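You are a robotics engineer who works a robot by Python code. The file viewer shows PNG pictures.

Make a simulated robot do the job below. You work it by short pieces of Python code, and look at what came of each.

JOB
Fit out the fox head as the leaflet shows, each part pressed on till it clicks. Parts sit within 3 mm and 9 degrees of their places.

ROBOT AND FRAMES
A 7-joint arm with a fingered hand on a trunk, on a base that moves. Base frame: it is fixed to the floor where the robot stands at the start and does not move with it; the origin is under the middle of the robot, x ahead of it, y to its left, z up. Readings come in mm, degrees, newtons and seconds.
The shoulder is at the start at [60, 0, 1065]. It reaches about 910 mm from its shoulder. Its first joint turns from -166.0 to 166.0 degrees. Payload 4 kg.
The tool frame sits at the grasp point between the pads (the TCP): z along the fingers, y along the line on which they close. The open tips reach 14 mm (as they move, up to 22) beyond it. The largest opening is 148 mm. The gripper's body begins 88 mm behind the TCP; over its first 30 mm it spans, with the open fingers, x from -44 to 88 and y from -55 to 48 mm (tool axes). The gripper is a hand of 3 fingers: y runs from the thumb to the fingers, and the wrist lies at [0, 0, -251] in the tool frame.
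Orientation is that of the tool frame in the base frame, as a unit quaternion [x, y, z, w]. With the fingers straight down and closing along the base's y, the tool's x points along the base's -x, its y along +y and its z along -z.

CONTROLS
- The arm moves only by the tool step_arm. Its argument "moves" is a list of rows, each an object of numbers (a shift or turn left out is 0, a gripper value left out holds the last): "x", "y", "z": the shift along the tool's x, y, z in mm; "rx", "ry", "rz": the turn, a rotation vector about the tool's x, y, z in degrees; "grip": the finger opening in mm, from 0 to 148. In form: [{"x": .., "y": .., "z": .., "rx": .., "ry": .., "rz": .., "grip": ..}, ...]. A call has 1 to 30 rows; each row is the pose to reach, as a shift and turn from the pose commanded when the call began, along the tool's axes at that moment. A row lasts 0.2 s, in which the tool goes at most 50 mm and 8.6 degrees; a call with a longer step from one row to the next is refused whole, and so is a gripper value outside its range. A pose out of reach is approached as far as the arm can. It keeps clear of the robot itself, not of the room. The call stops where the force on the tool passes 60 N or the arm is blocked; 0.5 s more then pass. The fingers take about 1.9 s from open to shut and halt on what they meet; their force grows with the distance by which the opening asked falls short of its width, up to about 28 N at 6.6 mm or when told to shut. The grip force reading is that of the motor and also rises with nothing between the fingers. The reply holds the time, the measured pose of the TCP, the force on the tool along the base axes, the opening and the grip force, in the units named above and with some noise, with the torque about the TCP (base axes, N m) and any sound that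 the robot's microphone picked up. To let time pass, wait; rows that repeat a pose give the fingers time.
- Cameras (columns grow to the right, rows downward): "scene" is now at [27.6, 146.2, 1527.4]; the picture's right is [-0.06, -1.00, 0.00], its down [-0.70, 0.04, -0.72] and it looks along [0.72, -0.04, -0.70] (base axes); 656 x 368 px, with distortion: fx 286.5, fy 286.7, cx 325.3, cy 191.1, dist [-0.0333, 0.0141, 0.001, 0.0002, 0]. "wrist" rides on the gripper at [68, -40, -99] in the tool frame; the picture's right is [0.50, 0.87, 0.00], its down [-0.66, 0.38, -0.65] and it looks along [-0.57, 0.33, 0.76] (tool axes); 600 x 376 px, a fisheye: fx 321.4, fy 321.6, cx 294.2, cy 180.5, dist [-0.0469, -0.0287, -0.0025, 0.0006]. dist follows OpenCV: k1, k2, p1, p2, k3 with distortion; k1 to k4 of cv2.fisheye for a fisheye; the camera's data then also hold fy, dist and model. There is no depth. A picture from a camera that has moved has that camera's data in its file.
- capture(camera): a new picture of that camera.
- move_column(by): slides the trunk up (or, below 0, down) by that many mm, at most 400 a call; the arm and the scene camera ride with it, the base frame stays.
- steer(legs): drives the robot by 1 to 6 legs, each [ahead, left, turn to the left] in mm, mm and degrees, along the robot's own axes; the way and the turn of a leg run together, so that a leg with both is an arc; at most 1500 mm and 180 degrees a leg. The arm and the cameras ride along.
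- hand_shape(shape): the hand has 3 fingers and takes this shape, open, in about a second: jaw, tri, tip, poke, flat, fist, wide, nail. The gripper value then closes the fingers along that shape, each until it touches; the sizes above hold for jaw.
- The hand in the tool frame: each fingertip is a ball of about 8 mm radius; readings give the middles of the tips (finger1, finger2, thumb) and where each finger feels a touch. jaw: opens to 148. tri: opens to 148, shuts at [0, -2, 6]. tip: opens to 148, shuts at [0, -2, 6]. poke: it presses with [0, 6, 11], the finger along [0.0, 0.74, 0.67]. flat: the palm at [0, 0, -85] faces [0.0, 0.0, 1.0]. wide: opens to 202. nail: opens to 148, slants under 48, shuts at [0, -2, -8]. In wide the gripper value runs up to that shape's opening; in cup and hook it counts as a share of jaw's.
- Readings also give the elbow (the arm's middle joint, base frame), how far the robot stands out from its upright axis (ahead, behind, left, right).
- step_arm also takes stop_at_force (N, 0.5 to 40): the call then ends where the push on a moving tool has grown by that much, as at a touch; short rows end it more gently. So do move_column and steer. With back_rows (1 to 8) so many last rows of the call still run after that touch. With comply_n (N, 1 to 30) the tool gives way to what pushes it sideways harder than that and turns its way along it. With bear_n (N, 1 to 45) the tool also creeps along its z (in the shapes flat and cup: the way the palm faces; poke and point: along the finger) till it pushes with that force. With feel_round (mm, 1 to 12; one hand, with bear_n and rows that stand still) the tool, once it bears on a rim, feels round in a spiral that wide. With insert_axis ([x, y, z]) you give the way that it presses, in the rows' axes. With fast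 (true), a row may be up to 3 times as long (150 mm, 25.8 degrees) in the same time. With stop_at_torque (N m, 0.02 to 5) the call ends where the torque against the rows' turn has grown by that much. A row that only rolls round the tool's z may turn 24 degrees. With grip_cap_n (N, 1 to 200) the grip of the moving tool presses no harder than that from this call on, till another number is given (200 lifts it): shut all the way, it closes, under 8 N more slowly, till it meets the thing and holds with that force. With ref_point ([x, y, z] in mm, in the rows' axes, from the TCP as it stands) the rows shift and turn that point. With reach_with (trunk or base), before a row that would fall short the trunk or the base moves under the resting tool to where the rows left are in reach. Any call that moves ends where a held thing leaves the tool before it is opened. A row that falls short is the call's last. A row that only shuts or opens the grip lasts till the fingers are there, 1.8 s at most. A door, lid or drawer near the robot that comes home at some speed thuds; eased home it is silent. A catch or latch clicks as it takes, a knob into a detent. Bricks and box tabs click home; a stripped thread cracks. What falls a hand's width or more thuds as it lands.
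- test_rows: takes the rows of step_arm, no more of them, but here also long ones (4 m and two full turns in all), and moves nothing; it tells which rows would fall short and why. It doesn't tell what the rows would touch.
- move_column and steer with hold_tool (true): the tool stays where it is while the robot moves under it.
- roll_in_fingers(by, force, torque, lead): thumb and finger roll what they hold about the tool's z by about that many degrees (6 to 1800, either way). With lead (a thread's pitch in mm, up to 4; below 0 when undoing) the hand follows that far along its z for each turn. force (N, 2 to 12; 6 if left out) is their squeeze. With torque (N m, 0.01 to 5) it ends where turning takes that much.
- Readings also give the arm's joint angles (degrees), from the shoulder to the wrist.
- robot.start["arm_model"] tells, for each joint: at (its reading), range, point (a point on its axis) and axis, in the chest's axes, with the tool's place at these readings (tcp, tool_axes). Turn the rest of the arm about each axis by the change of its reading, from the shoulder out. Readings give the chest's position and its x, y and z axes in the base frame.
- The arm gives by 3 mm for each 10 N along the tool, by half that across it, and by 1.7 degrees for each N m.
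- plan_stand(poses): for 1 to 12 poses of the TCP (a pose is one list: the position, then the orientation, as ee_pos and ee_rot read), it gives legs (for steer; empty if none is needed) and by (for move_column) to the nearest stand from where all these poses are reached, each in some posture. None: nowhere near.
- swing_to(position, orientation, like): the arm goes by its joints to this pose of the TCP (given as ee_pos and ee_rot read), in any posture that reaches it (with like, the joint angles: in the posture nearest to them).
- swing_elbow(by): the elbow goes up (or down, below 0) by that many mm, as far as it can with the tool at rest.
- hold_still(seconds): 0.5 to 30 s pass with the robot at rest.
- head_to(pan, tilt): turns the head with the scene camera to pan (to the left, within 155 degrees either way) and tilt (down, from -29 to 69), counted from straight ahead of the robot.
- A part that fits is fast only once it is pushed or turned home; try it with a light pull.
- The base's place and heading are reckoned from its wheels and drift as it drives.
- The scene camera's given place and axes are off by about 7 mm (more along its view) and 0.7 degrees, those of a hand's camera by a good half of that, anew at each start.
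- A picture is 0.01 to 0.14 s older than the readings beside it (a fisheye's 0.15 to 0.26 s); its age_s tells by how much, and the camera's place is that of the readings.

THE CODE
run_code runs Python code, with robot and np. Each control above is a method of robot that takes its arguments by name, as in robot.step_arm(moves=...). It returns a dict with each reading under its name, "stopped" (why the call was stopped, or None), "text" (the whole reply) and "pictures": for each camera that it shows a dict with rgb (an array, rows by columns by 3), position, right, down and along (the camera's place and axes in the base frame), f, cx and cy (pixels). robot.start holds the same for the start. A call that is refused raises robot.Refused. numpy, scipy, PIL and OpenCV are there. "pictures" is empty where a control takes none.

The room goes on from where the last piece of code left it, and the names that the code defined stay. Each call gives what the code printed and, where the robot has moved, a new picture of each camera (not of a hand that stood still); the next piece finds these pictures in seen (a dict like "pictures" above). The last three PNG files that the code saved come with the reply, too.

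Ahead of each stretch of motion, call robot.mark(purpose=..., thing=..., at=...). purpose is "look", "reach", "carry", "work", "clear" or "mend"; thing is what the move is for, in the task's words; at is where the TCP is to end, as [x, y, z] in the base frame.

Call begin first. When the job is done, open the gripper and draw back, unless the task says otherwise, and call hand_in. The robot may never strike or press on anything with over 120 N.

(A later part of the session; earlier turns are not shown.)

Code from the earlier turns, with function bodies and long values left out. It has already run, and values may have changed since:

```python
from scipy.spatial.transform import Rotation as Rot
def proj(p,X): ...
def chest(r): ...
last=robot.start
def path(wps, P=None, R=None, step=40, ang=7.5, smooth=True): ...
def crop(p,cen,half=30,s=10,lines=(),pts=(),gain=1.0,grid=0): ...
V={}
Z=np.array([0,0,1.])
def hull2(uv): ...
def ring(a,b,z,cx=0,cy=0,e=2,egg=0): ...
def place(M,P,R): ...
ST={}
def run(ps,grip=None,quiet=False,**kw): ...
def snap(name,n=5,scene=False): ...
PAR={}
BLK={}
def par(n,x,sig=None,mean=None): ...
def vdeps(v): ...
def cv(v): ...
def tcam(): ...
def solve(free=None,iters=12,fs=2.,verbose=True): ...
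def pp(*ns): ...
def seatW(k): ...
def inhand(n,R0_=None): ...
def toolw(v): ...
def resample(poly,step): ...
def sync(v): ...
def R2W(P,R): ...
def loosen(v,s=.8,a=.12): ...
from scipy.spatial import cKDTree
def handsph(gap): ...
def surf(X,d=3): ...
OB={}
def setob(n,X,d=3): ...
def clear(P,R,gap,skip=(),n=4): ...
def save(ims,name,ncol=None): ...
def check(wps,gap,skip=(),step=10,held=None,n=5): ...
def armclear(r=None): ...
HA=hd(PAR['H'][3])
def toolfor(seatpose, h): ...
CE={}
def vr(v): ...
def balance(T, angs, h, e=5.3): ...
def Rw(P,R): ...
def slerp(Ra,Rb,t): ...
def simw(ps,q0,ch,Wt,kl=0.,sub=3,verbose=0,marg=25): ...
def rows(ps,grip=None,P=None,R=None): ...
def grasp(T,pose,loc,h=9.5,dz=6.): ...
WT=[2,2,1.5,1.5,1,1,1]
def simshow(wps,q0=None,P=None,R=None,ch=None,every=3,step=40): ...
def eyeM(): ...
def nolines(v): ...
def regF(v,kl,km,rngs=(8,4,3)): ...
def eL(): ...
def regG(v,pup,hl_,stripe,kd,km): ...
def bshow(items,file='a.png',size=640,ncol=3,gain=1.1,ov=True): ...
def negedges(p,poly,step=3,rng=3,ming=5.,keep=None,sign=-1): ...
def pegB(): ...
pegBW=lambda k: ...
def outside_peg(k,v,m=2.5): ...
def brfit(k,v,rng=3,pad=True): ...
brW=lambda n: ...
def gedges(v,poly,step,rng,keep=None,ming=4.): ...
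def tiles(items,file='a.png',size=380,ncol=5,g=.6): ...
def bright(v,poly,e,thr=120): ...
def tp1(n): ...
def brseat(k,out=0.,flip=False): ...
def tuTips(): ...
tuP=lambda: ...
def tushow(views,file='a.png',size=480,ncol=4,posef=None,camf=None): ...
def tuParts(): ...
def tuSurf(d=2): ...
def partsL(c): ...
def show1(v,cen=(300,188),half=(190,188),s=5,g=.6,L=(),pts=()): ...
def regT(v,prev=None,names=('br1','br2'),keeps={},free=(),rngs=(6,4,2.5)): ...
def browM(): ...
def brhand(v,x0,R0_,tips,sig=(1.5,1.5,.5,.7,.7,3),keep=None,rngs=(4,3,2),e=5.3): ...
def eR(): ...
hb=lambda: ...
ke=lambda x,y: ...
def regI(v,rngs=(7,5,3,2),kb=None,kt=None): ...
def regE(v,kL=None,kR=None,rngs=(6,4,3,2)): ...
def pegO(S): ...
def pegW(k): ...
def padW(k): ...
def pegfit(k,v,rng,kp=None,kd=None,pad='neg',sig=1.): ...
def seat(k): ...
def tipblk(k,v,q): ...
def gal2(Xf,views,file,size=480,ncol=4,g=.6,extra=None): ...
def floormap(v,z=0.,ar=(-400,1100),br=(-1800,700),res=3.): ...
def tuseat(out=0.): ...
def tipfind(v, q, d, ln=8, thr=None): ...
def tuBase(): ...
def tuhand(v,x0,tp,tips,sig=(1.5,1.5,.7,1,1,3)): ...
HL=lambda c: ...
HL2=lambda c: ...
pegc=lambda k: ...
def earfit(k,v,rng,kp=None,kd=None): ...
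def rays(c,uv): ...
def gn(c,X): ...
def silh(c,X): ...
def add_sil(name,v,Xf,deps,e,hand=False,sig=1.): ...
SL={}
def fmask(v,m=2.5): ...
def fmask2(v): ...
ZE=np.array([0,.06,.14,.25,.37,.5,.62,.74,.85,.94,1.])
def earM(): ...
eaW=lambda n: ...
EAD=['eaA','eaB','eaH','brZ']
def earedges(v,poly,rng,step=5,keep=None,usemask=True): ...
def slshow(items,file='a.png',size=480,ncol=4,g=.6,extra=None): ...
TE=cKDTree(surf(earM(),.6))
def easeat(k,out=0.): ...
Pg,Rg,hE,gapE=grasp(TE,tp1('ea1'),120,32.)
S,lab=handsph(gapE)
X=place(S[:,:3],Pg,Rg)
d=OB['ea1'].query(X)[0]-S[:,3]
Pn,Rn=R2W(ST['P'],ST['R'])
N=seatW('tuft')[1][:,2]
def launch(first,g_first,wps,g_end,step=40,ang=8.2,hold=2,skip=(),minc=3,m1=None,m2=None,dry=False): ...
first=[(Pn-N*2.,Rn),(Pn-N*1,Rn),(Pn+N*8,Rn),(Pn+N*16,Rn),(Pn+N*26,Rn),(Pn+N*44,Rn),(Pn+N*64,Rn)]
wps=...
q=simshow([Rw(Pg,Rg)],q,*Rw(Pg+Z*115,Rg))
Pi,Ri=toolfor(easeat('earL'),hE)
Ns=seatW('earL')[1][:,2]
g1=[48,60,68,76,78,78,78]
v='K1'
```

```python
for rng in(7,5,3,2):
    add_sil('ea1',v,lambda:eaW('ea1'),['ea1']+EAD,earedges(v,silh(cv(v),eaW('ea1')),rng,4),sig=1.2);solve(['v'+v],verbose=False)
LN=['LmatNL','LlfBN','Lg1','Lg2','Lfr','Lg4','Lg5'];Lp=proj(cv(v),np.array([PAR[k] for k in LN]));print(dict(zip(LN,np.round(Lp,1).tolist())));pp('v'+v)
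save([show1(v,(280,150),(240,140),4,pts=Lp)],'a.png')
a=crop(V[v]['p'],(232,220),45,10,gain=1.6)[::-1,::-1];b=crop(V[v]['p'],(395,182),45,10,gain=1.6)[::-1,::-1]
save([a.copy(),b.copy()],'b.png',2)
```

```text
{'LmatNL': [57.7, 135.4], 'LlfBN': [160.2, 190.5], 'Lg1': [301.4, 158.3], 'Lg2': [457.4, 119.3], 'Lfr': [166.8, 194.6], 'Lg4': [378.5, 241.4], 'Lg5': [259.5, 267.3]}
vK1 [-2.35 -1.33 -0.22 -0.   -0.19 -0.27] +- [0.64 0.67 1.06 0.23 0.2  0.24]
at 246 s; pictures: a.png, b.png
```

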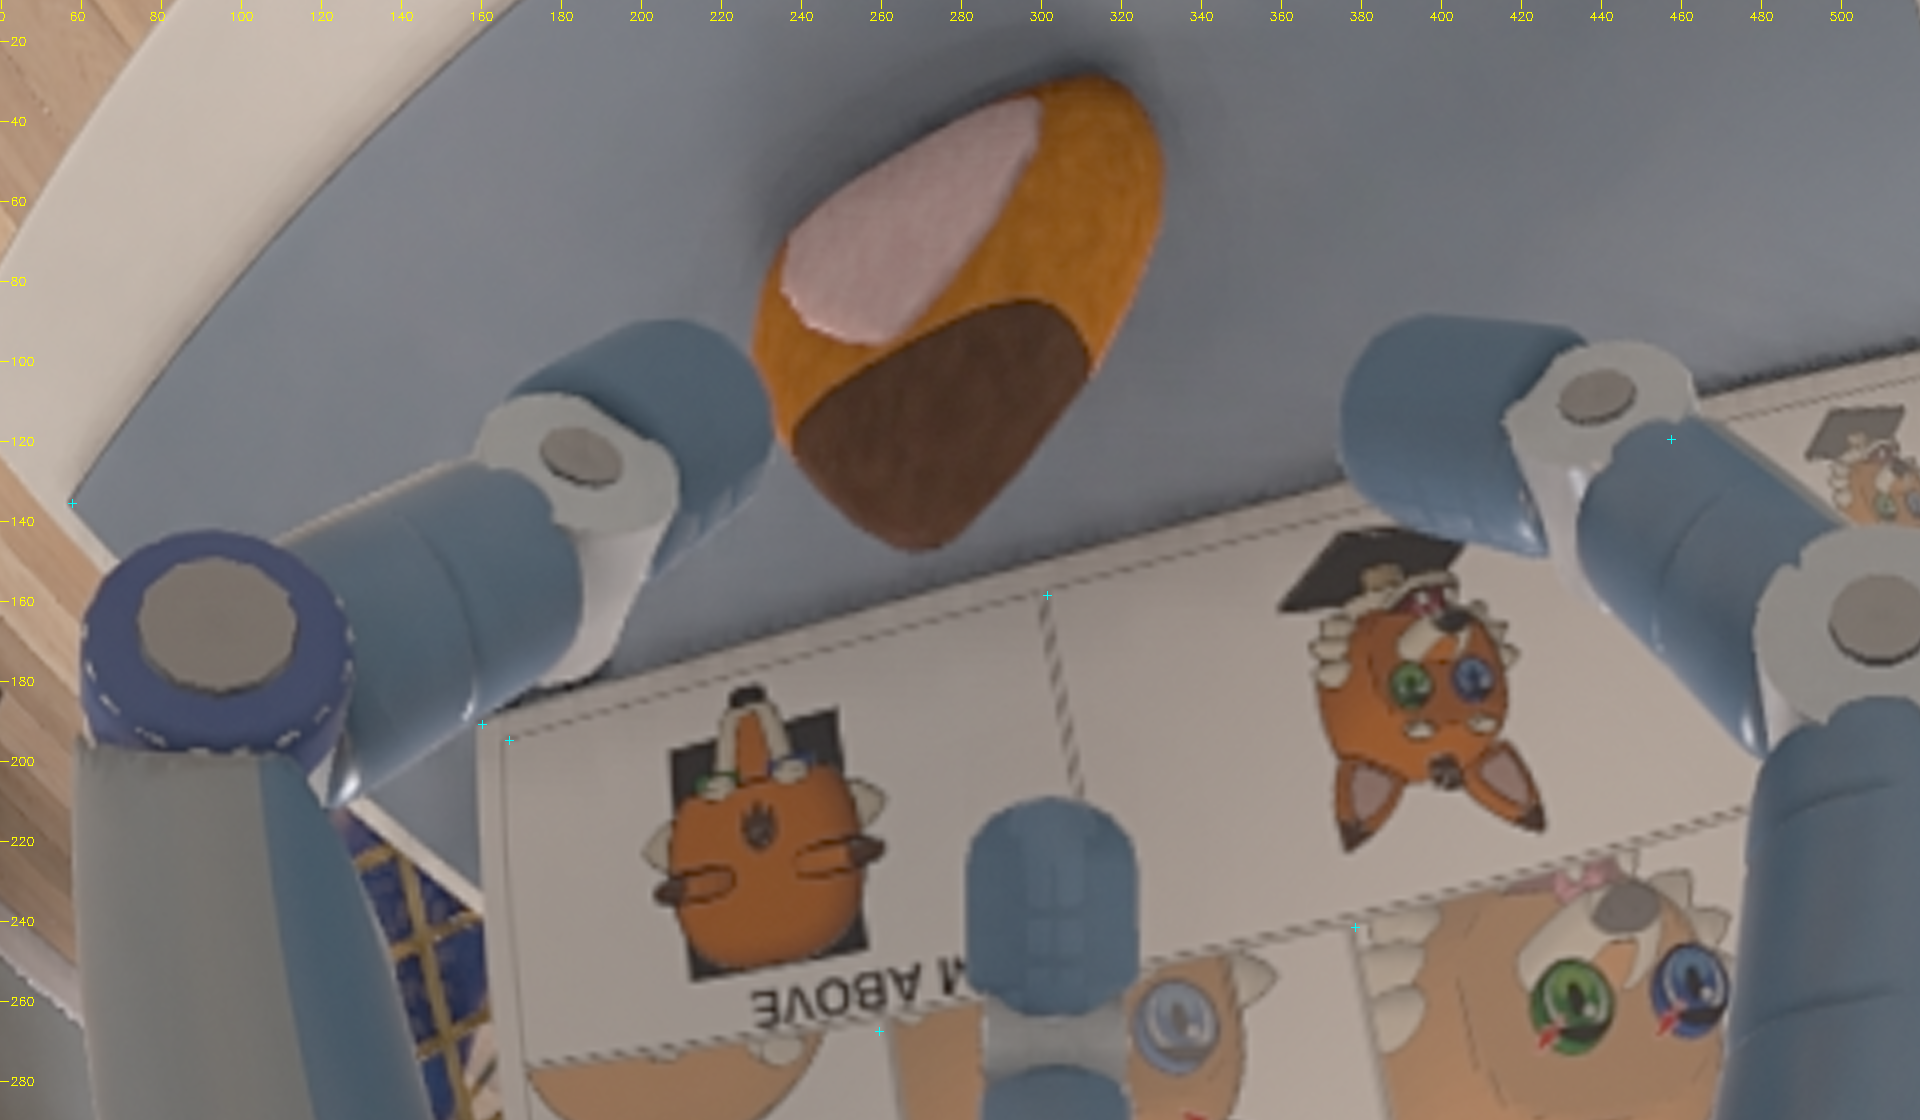

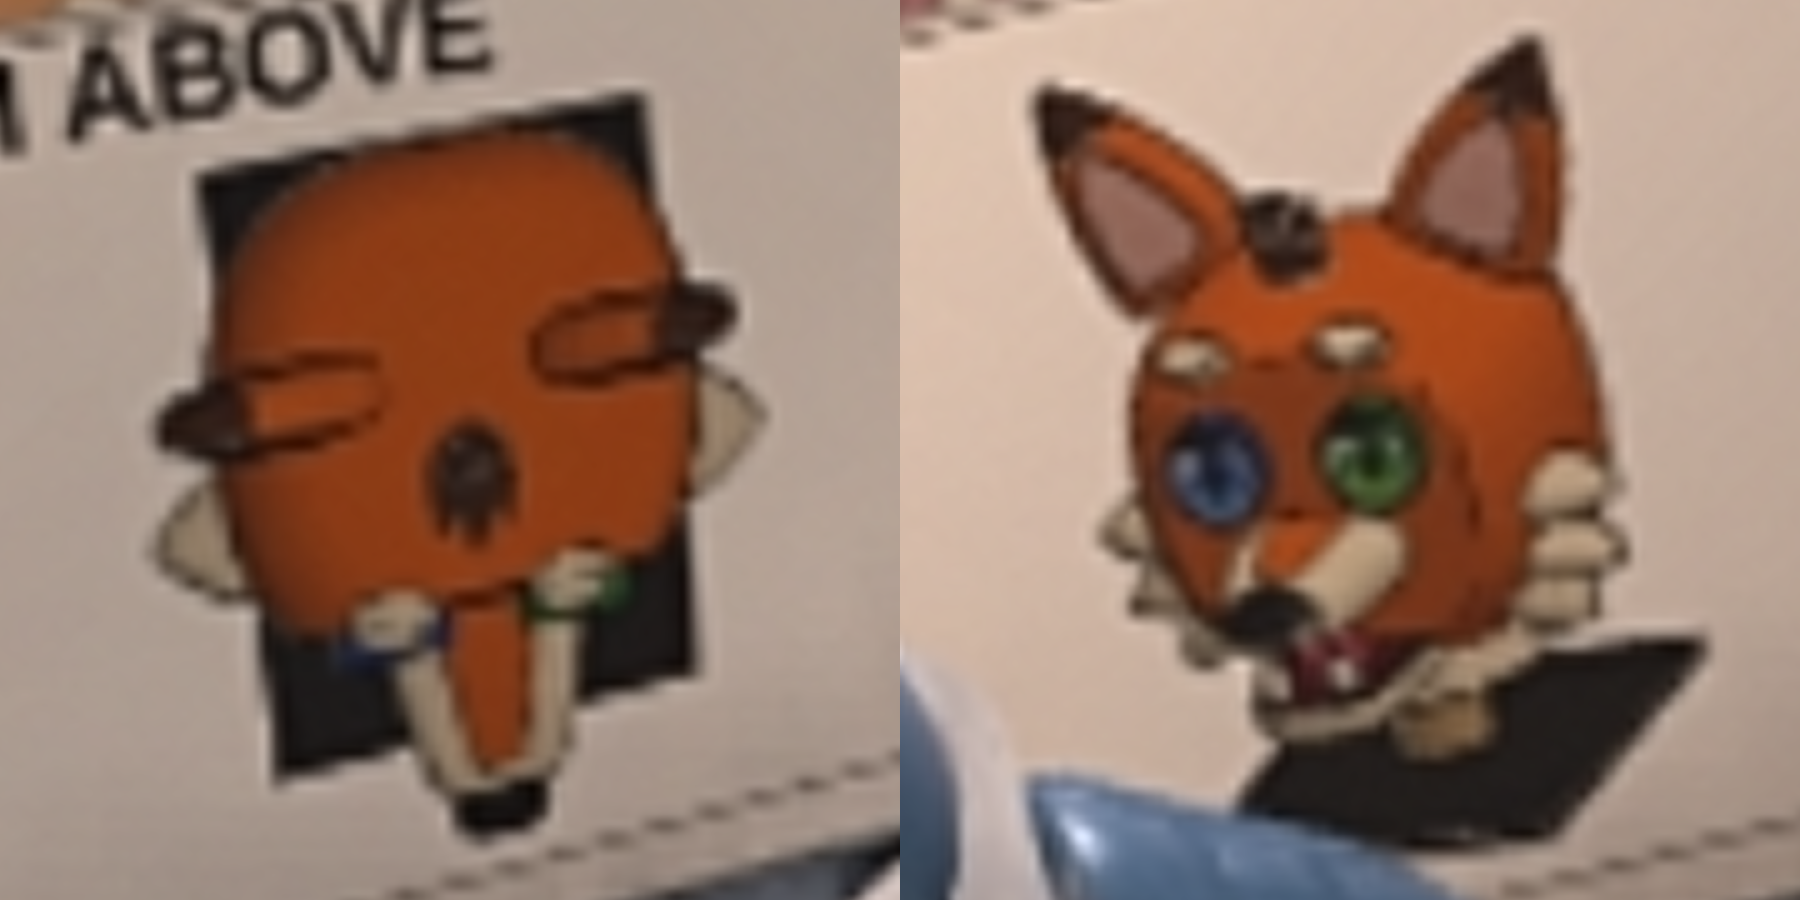

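```python
LK1={'LmatNL':(57,134.8),'LlfBN':(159,189),'Lg1':(300.3,157.5),'Lfr':(165,194.5),'Lg4':(378.5,241.2),'Lg5':(261,267)}
BLK['Lm_K1']=(vdeps('K1'),lambda:(proj(cv('K1'),np.array([PAR[k] for k in LK1]))-list(LK1.values())).ravel()/1.5)
for rng in(3,2):
    add_sil('ea1',v,lambda:eaW('ea1'),['ea1']+EAD,earedges(v,silh(cv(v),eaW('ea1')),rng,4),sig=1.2);solve(['v'+v,'ea1','ea2','eaA','eaB','eaH'])
pp('v'+v,'ea1','eaA','eaB','eaH');vr(v)
setob('ea1',eaW('ea1'),2.5);TE=cKDTree(surf(earM(),.6))
Pg,Rg,hE,gapE=grasp(TE,tp1('ea1'),120,32.);print(toolw(v)[0],Pg,gapE)
sync(v);robot.mark(purpose='reach',thing='ear',at=Rw(Pg,Rg)[0].tolist())
ds=(92,66,42,24,12,5,2,2,2);gs=(60,60,60,60,60,59,58,58,58)
print([clear(Pg+Z*d,Rg,g,('mat',),1)[0][0] for d,g in zip(ds,gs)])
r=run([Rw(Pg+Z*d,Rg) for d in ds],list(gs))
v='K2';snap(v,5);loosen(v,3,.3);PAR['vK2'][:]=PAR['vK1']
save([show1(v,(260,230),(150,145),6,L=[silh(cv(v),eaW('ea1'))])],'a.png')
```

```text
cost 200.8 iters 3 N 36
cost 182.8 iters 2 N 36
vK1 [-2.78 -1.53 -0.44 -0.07 -0.06 -0.3 ] +- [0.63 0.61 0.75 0.17 0.17 0.16]
ea1 [701.3  401.54   7.44] +- [0.07 0.12 0.22]
eaA [41.21 41.54 41.26 39.89 37.34 32.76 27.92 22.08 15.34  8.4   2.76] +- [0.15 0.15 0.13 0.12 0.16 0.24 0.32 0.45 0.63 0.83 1.1 ]
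eaB [15.09 15.68 16.02 15.88 15.19 13.95 12.48 10.59  8.25  5.64  3.4 ] +- [0.13 0.23 0.29 0.3  0.3  0.26 0.23 0.26 0.33 0.48 0.69]
eaH [115.87   3.11] +- [1.24 0.07]
{'Lm_K1': 0.6, 'sl_ea1_K1': 0.4}
[720.05 406.42 960.18] [721.64 404.2  845.34] 36.42742761194273
[21.5, 15.0, 11.4, 9.6, 8.6, 7.8, 7.2, 7.2, 7.2]
{'stopped': None, 'ee_pos': [720.3, 403.9, 848.7], 'ee_rot': [0.947, 0.322, 0.003, 0.002], 'ft_force': [-0.1, -0.8, -1.1], 'ft_torque': [0.0, -0.04, -0.02], 'finger_gap': 57.9, 'gripper_force': 0.1, 'joint angles': [-51.2, 65.1, -37.5, 75.7, 43.1, 53.4, 65.7], 'elbow': [457.7, 318.8, 1268.5]}
['mean force: [-0.16, 0.29, -0.1]', "joints allow a turn about the tool's z of: [120.0, -290.0]"]
err [ 1.07 -3.35  1.06] [-0.17 -0.24  0.01] tips [[32.1, 19.2, 5.3], [-31.7, 19.2, 5.5], [0.7, -36.8, 7.0]]
at 248 s; pictures: scene, wrist, a.png
```

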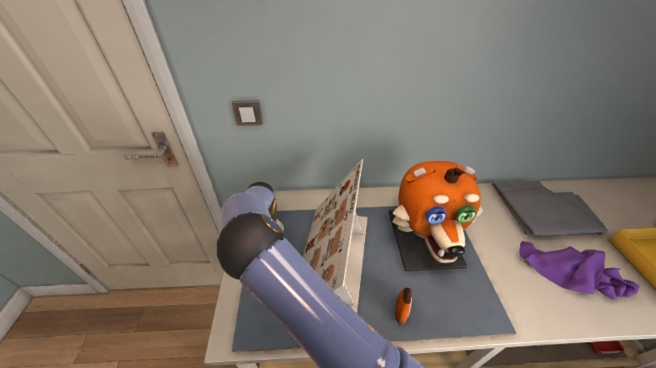

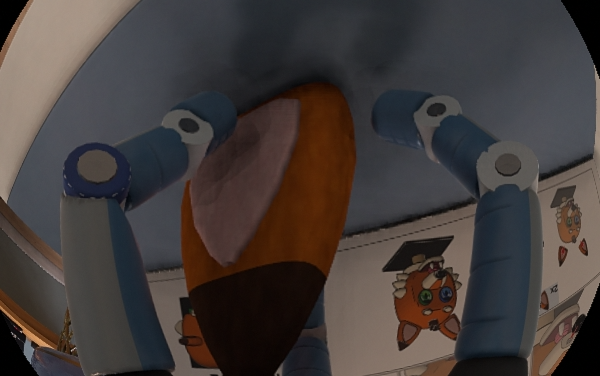

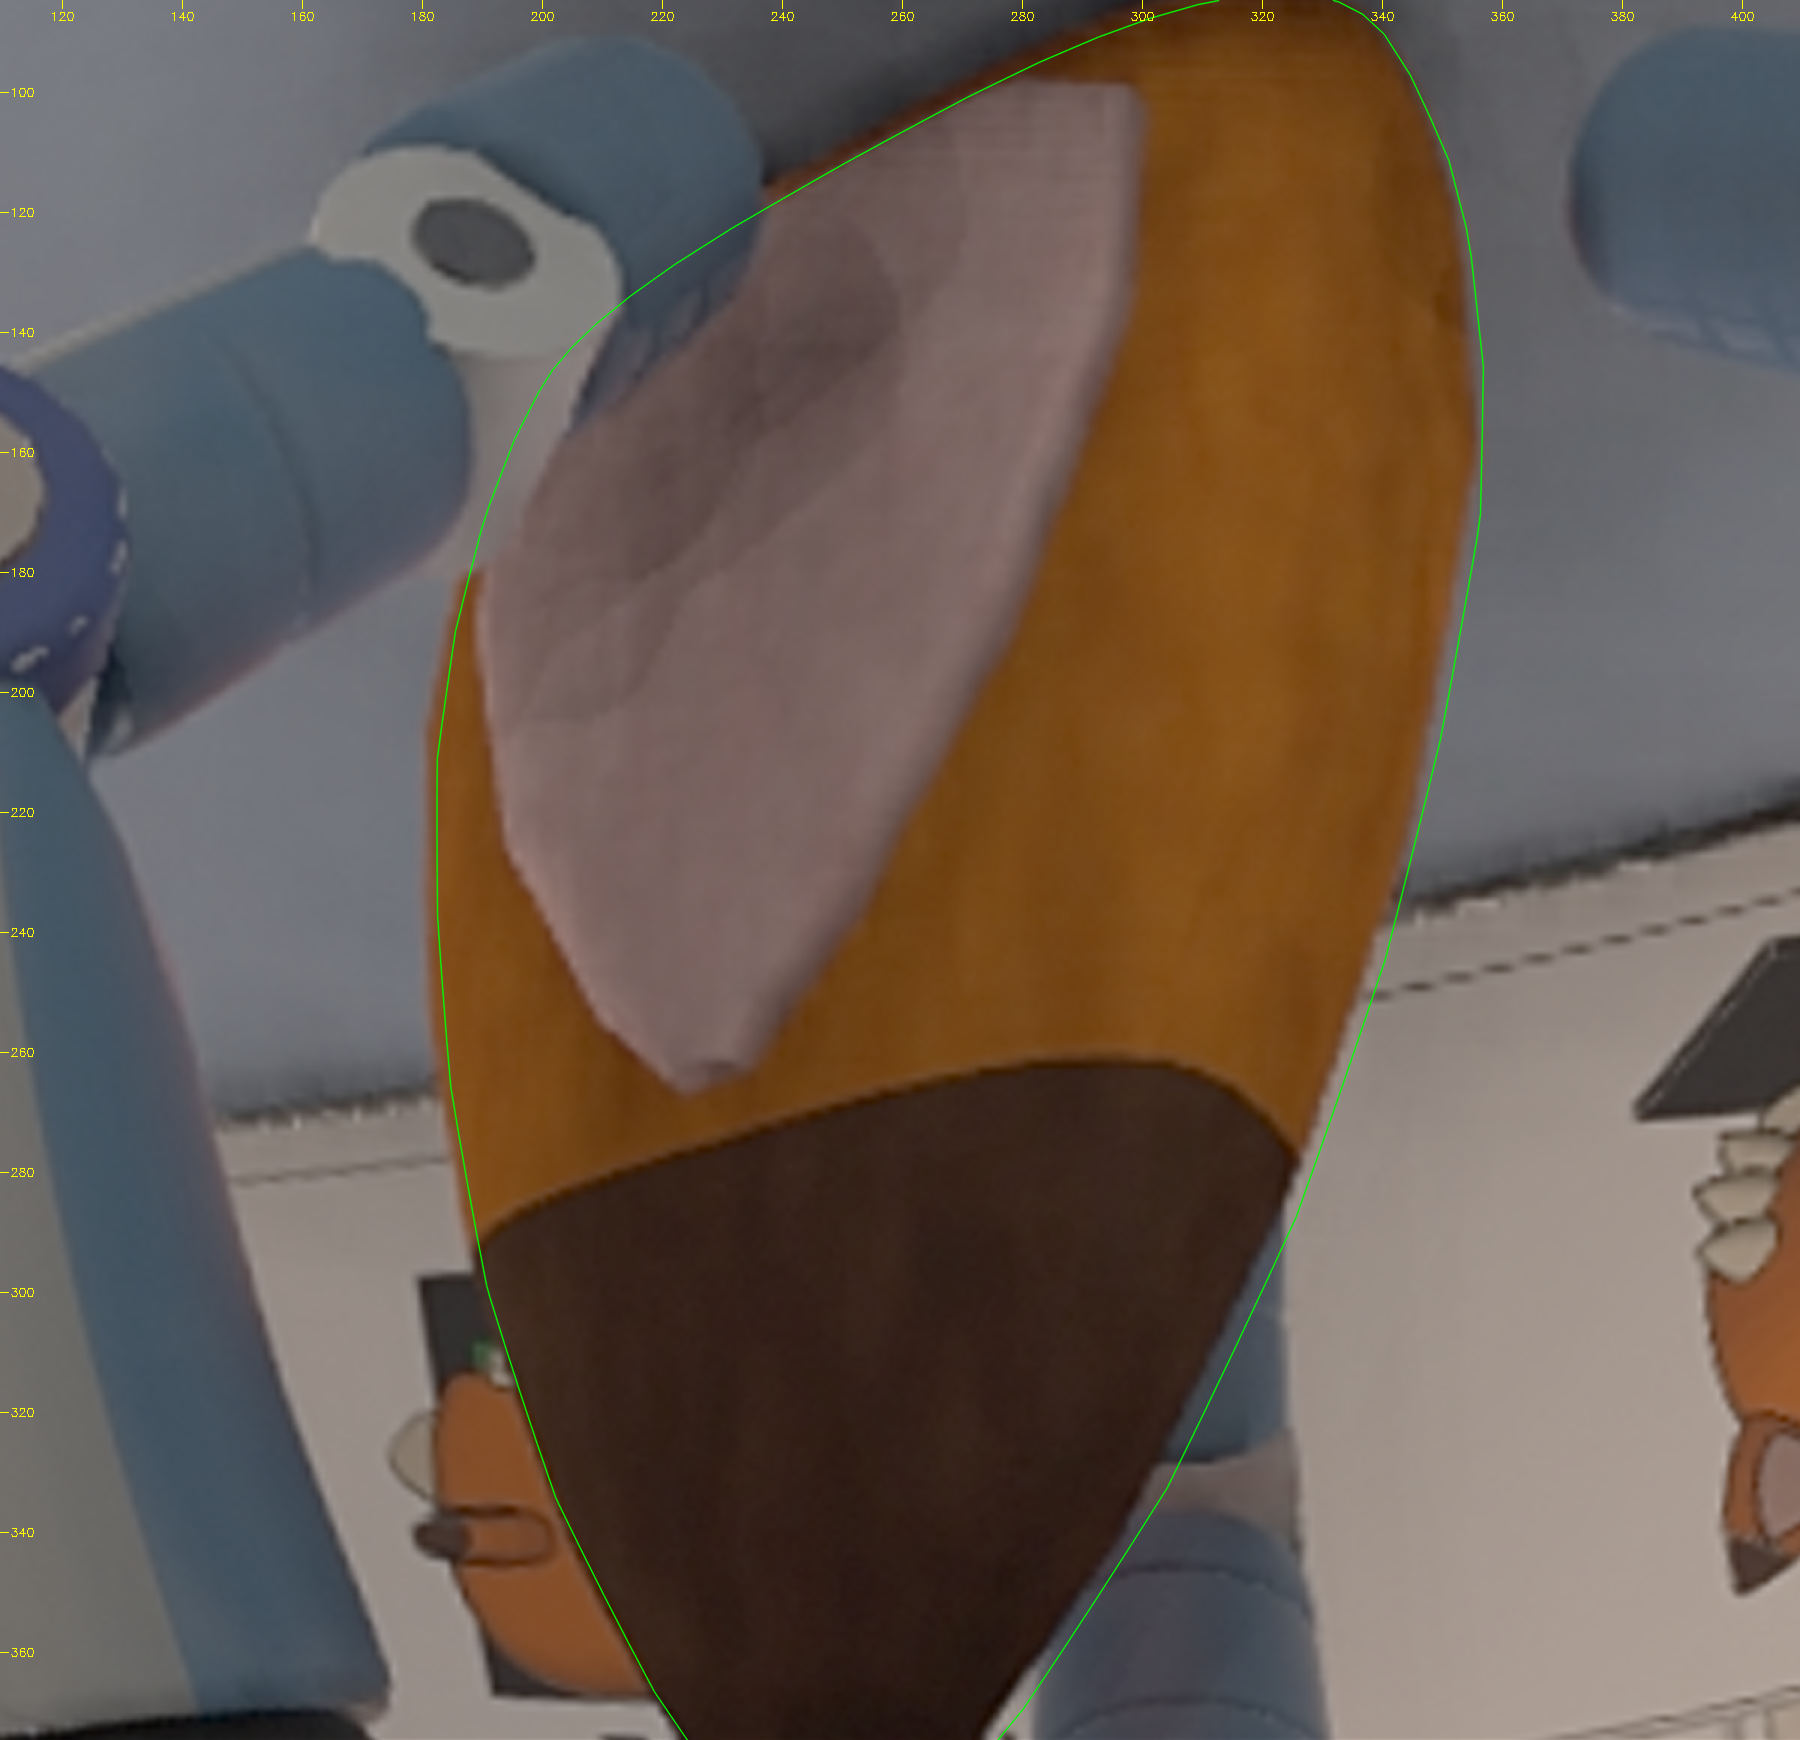

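```python
par('eaR',[82.,23.,11.],[5,3,2])
def earRing(): z,a,b=PAR['eaR'];return ring(a,b,z,0,0,PAR['eaH'][1])
BLK['eaRtie']=(['eaR','eaA','eaB','eaH'],lambda:np.array([PAR['eaR'][1]-np.interp(PAR['eaR'][0],ZE*PAR['eaH'][0],PAR['eaA']),PAR['eaR'][2]-np.interp(PAR['eaR'][0],ZE*PAR['eaH'][0],PAR['eaB'])])/.4)
def ringedges(v,c,X,rng,step=4):
    # near half of the ring where orange meets brown
    p=V[v]['p'];poly=silh(c,X);e=negedges(p,poly,step,rng,3.,None,sign=1);im=p['rgbf'];o=[];cen=poly.mean(0);M=fmask2(v)
    P_,N_=resample(poly,1.)
    for q in e:
        i=np.linalg.norm(P_-q,axis=1).argmin();n=N_[i]*np.sign(N_[i]@(q-cen));a=im[int(round(q[1]+2.5*n[1])),int(round(q[0]+2.5*n[0]))] if 3<q[1]<372 and 3<q[0]<596 else None
        if a is not None and a[0]>2.4*a[2]+5 and not M[int(q[1]),int(q[0])]: o.append(q)
    return np.array(o).reshape(-1,2)
v='K2'
for rng in(5,3):
    add_sil('ea1',v,lambda:eaW('ea1'),['ea1']+EAD,earedges(v,silh(cv(v),eaW('ea1')),rng,5,lambda x,y:not(x<240 and y<183),usemask=False),sig=1.2);solve(['v'+v],verbose=False)
RV=[('ea1','K1'),('ea1','K2'),('ea1','E2'),('ea1','C1'),('ea2','F1'),('ea2','D0'),('ea2','E0')]
rgW=lambda n:place(earRing(),*tp1(n))
for rng in(7,4,2):
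    for n,vv in RV: add_sil(n+'r',vv,(lambda n=n:rgW(n)),[n,'eaR','eaH','brZ'],ringedges(vv,cv(vv),rgW(n),rng if vv in('K1','K2','E2','F1') else min(rng,3)))
    add_sil('ea1',v,lambda:eaW('ea1'),['ea1']+EAD,earedges(v,silh(cv(v),eaW('ea1')),min(rng,3),5,lambda x,y:not(x<240 and y<183),usemask=False),sig=1.2)
    solve(['vK1','vK2','ea1','ea2','eaA','eaB','eaH','eaR']);pp('eaR')
pp('vK2','ea1','eaA','eaB','eaH');vr('K2');vr('K1')
def showE(v,cen=(270,228),half=(130,148),s=6,g=.6,L=()):
    p=dict(V[v]['p']);p['rgbf']=255*(np.maximum(p['rgbf'],0)/255)**g
    Ls=[silh(c(),X()) for (a,k),(c,X,e) in SL.items() if a==v]+[hull2(proj(c(),X()))[0] for (a,k),(c,X,e) in CE.items() if a==v];E=[e for (a,k),(c,X,e) in list(SL.items())+list(CE.items()) if a==v]
    return crop(p,cen,half,s,Ls+list(L),np.vstack(E) if E else (),1.,20)
save([showE('K2')],'a.png')
TE=cKDTree(surf(earM(),.6));Pg,Rg,hE,gapE=grasp(TE,tp1('ea1'),120,32.);print(toolw(v)[0],Pg,gapE,np.degrees(Rot.from_matrix(toolw(v)[1]@Rg.T).as_rotvec()))
```

```text
cost 221.9 iters 3 N 45
eaR [84.4  22.85 10.44] +- [0.18 0.16 0.16]
cost 221.3 iters 2 N 45
eaR [84.41 22.82 10.47] +- [0.18 0.16 0.15]
cost 216.1 iters 2 N 45
eaR [84.41 22.83 10.46] +- [0.18 0.16 0.15]
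vK2 [-2.   -0.3  -0.39  0.25 -0.17 -0.09] +- [0.34 0.37 0.24 0.17 0.16 0.18]
ea1 [701.3  401.56   7.5 ] +- [0.06 0.11 0.19]
eaA [41.34 41.57 41.25 39.88 37.32 32.76 27.95 22.07 15.23  8.39  2.89] +- [0.13 0.14 0.12 0.12 0.14 0.21 0.27 0.38 0.54 0.7  0.95]
eaB [14.99 15.62 15.99 15.89 15.21 13.96 12.46 10.53  8.18  5.56  3.29] +- [0.12 0.22 0.27 0.28 0.28 0.24 0.21 0.22 0.28 0.41 0.61]
eaH [115.88   3.13] +- [1.05 0.06]
{'sl_ea1r_K2': 0.1, 'sl_ea1_K2': 0.5}
{'Lm_K1': 0.6, 'sl_ea1_K1': 0.4, 'sl_ea1r_K1': 0.2}
[720.61 403.39 847.87] [721.61 404.23 845.34] 36.45053280495638 [ 0.17 -0.1  -0.1 ]
at 248 s; pictures: a.png
```

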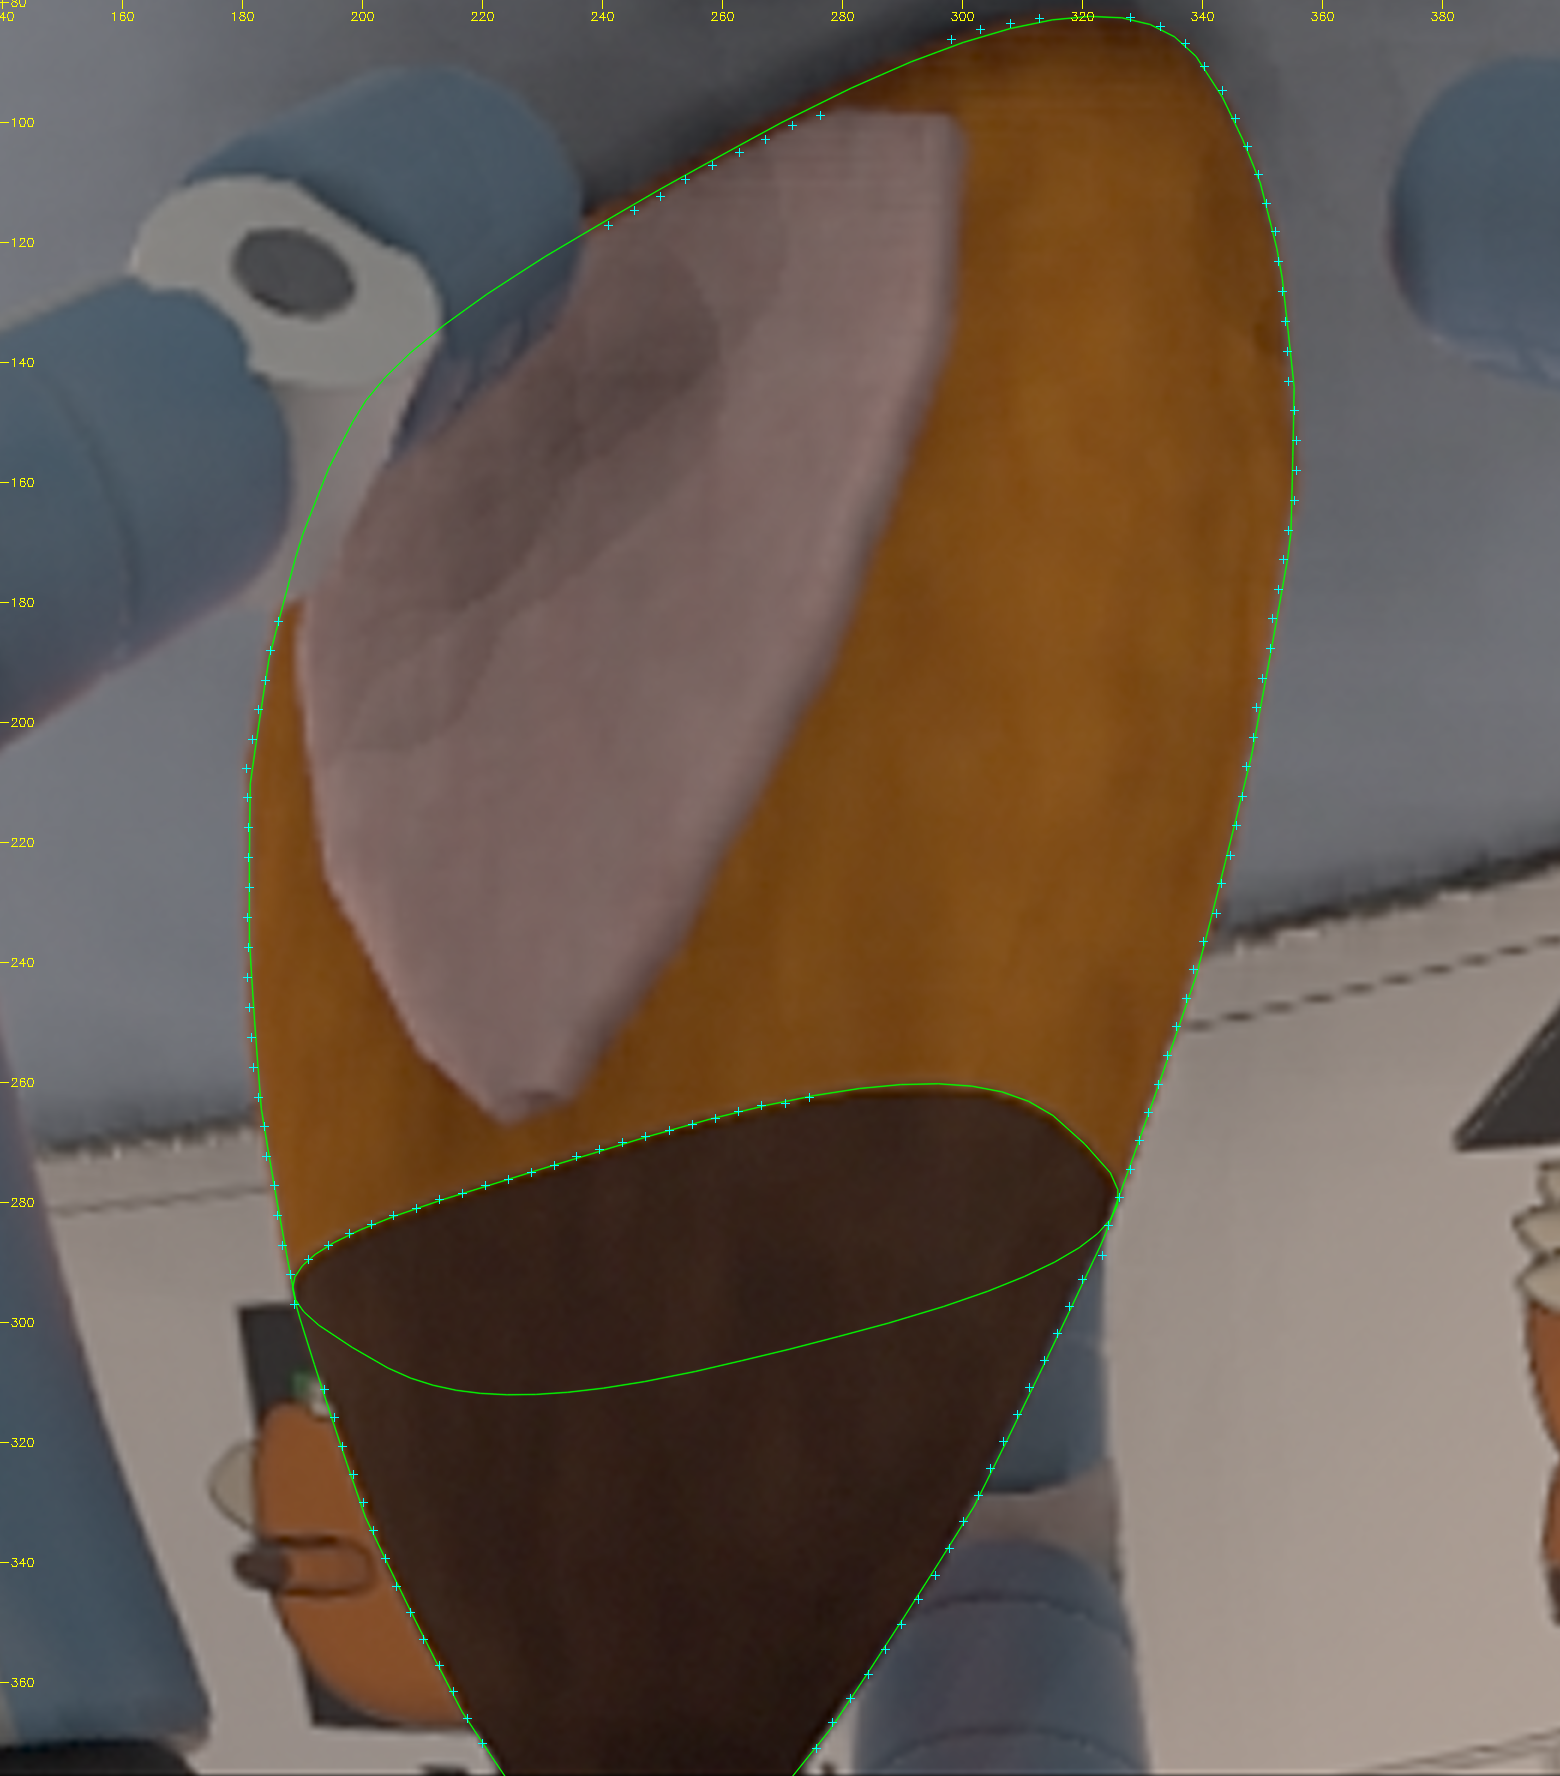

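```python
kE=lambda x,y:not(x<240 and y<183) and not(x<285 and y<130)
add_sil('ea1',v,lambda:eaW('ea1'),['ea1']+EAD,np.vstack([earedges(v,silh(cv(v),eaW('ea1')),2,5,kE,usemask=False),[(242,112.3),(252,107),(262,102),(272,97),(282,92.3),(291,88.5)]]),sig=1.2)
solve(['vK1','vK2','ea1','ea2','eaA','eaB','eaH','eaR']);vr('K2')
Pg,Rg,hE,gapE=grasp(TE,tp1('ea1'),120,32.);print(toolw(v)[0],Pg)
sync('K2')
r=run([Rw(Pg+Z*.3,Rg)]*5,[53,48,43,0,0],grip_cap_n=12)
print(r.get('touch'),r['fingertips']);v='K3';snap(v,5)
RE1=hE[1];par('hK3',np.r_[hE[0],0,0,0],[2,2,1.,1,1,3]);hf=lambda:inhand('hK3',RE1)
save([showE(v,L=[silh(tcam(),place(earM(),*hf())),silh(tcam(),place(earRing(),*hf()))])],'a.png')
```

```text
cost 201.0 iters 3 N 45
{'sl_ea1r_K2': 0.1, 'sl_ea1_K2': 0.3}
[720.54 403.01 847.87] [721.64 404.19 845.34]
{'stopped': None, 'ee_pos': [722.4, 404.9, 847.1], 'ee_rot': [0.947, 0.322, 0.003, 0.002], 'ft_force': [0.0, 0.0, 0.3], 'ft_torque': [-0.02, -0.03, -0.02], 'finger_gap': 32.3, 'gripper_force': 8.2, 'joint angles': [-51.0, 65.5, -37.5, 74.9, 43.1, 53.6, 66.0], 'elbow': [455.8, 317.5, 1266.3]}
['mean force: [-0.07, 0.07, 0.19]', 'touch: [[14.3, 7.2, 5.7], [-16.8, 7.0, 5.9], [-2.9, -17.9, 6.4]]', "joints allow a turn about the tool's z of: [110.0, -290.0]"]
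err [ 4.21 -2.43  1.33] [-0.13 -0.24 -0.02] tips [[18.1, 10.2, 4.7], [-20.4, 11.9, 4.9], [-0.1, -22.8, 4.6]]
[[14.3, 7.2, 5.7], [-16.8, 7.0, 5.9], [-2.9, -17.9, 6.4]] [[18.1, 10.2, 4.7], [-20.4, 11.9, 4.9], [-0.1, -22.8, 4.6]]
at 251 s; pictures: scene, wrist, a.png
```

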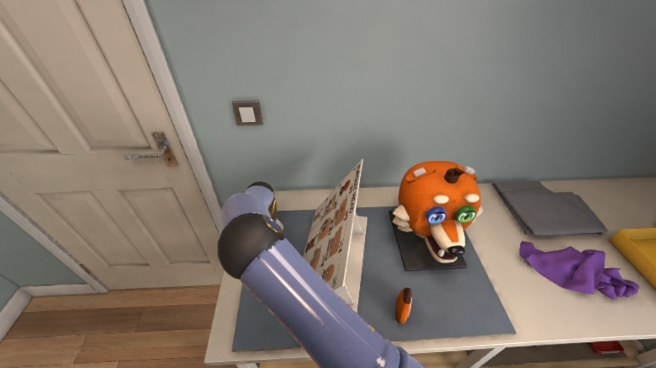

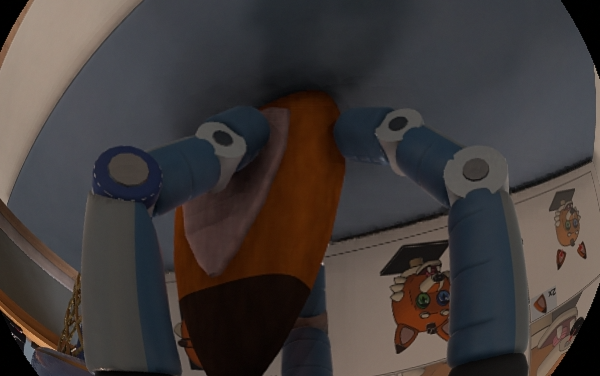

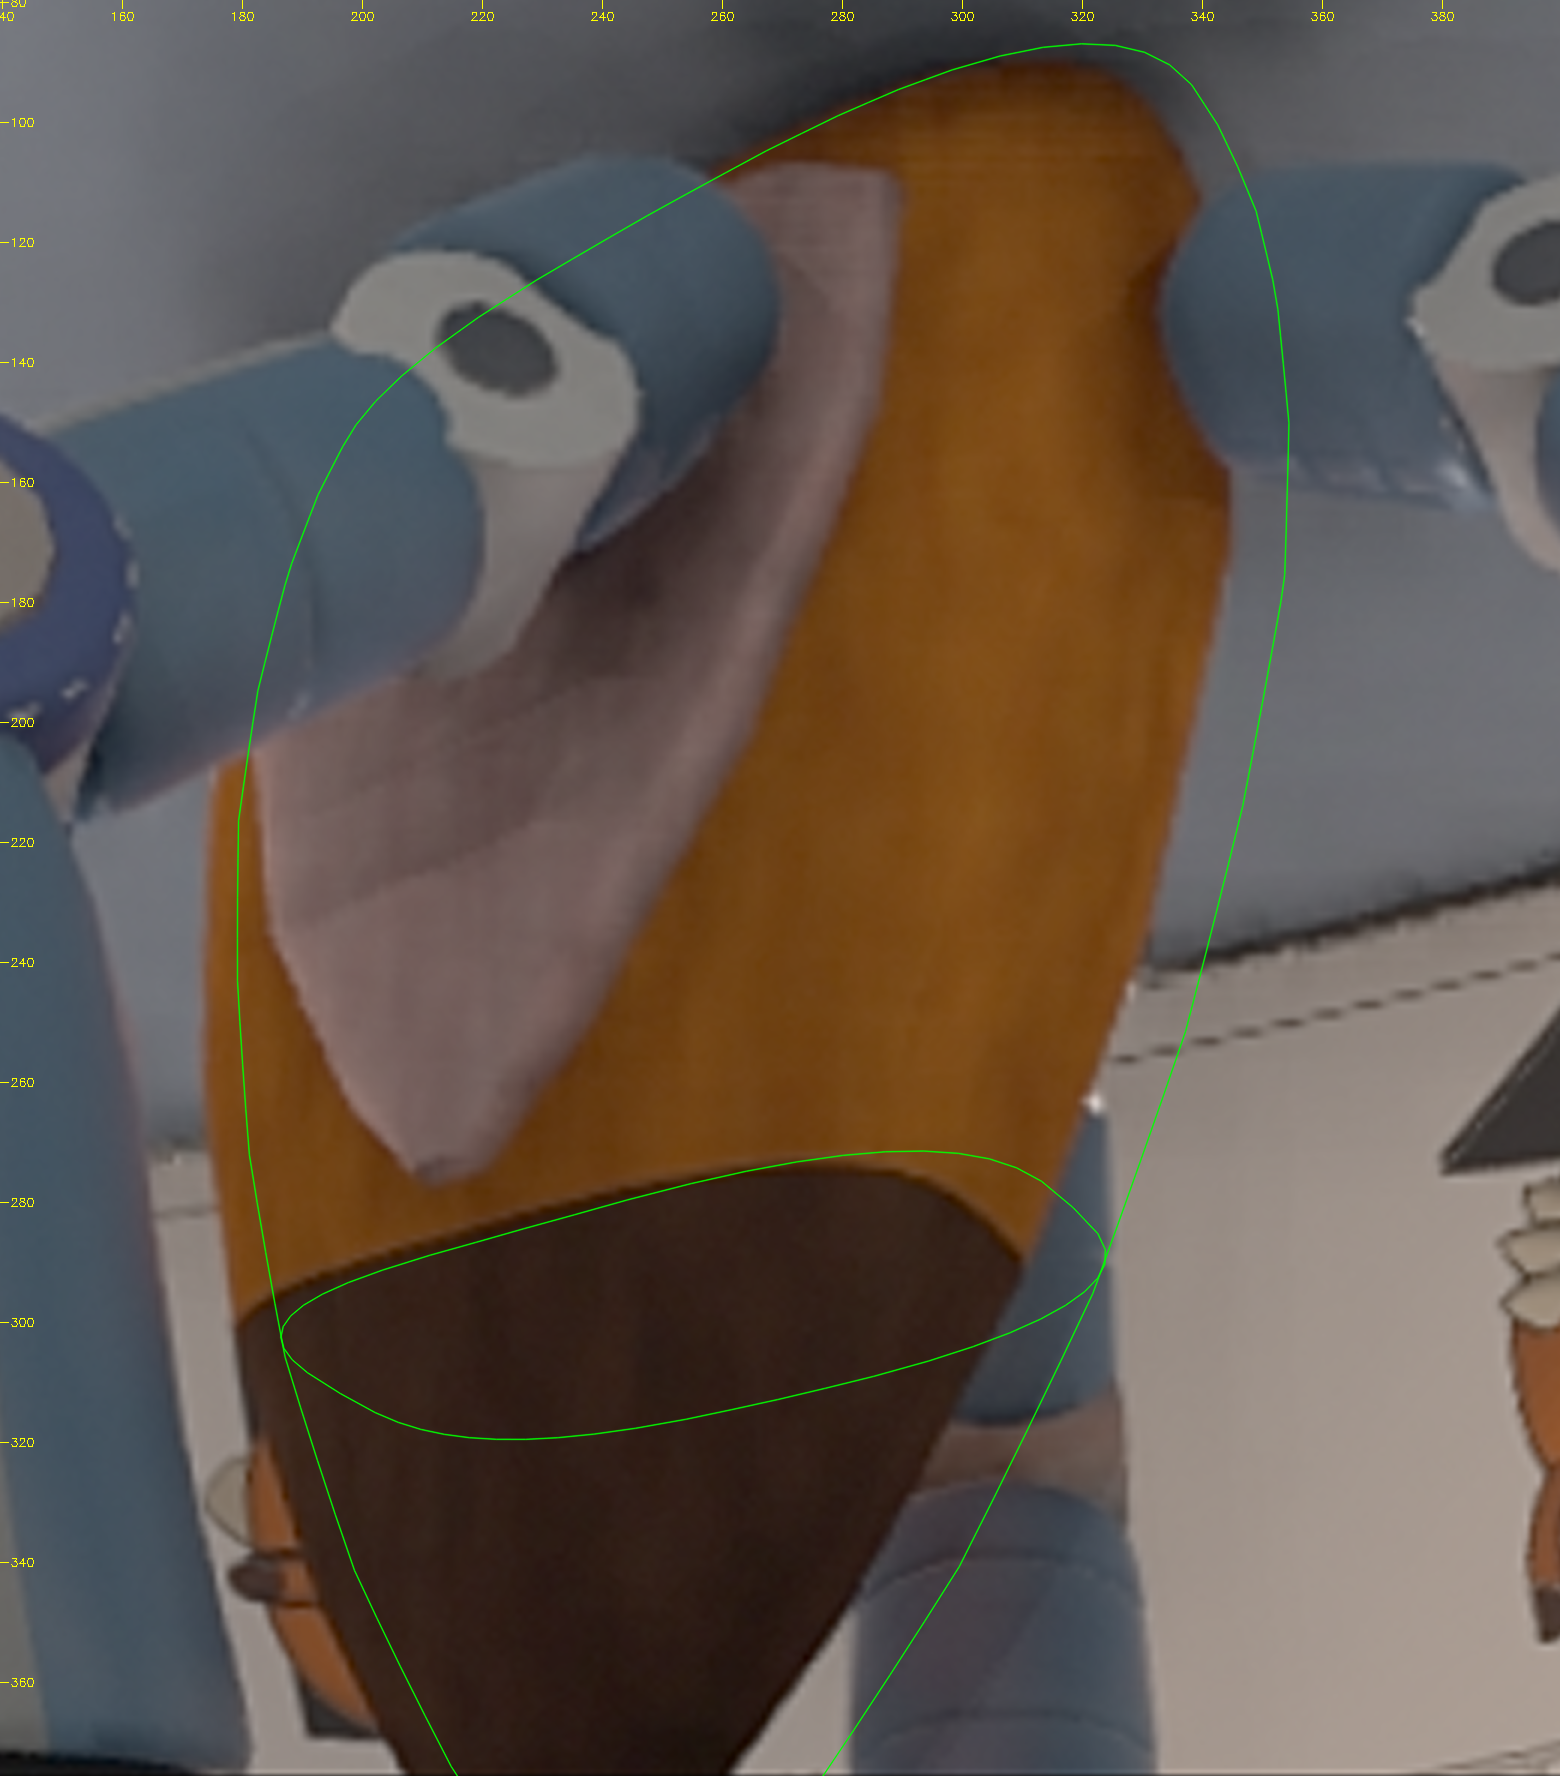

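```python
def ringedges2(v,c,X,rng,step=4):
    p=V[v]['p'];poly=silh(c,X);ytop=np.interp;e=negedges(p,poly,step,rng,3.,None,sign=1);im=p['rgbf'];o=[]
    for q in e:
        if 4<q[1]<370:
            a=im[int(round(q[1]-3)),int(round(q[0]))];b=im[int(round(q[1]+3)),int(round(q[0]))]
            if a[0]>2.4*a[2]+5 and a[0]>1.35*b[0]: o.append(q)
    return np.array(o).reshape(-1,2)
def eahand(v,x0,R0_,sig=(2,2,1.,1.,1.,3),keep=None,rngs=(12,8,5,3,2),extra=None):
    n='h'+v;par(n,x0,sig);hf=lambda:inhand(n,R0_);X=lambda:place(earM(),*hf());XR=lambda:place(earRing(),*hf())
    keep=keep or (lambda x,y:(y>212 or (x>300 and y>170) or (272<x<335 and y<108)))
    for rng in rngs:
        e=earedges(v,silh(tcam(),X()),rng,5,keep,usemask=False)
        add_sil('held',v,X,[n],e,hand=True,sig=1.);add_sil('heldr',v,XR,[n],ringedges2(v,tcam(),XR(),rng),hand=True,sig=.8);solve([n],verbose=False)
    pp(n);print({k:(len(BLK[k+v][1]()),round(float(np.sqrt(np.mean(BLK[k+v][1]()**2))),1)) for k in('sl_held_','sl_heldr_') if k+v in BLK})
    h=hf();tp=(np.array(V[v]['p']['r']['fingertips'])-h[0])@h[1];print('tips',np.round(TE.query(tp)[0],1),np.round(tp,1).tolist());return hf
hf=eahand('K3',np.r_[hE[0]+[-3.3,-1.9,.5],0,0,0],RE1)
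save([showE('K3')],'a.png')
```

```text
hK3 [-20.89 -12.    38.99  -0.2    0.47  -0.63] +- [0.16 0.14 0.13 0.11 0.14 0.27]
{'sl_held_': (88, 0.5), 'sl_heldr_': (36, 0.2)}
tips [6.1 5.1 4.2] [[45.2, -0.2, 33.9], [12.4, -20.6, 34.0], [13.1, 19.6, 34.3]]
at 251 s; pictures: a.png
```

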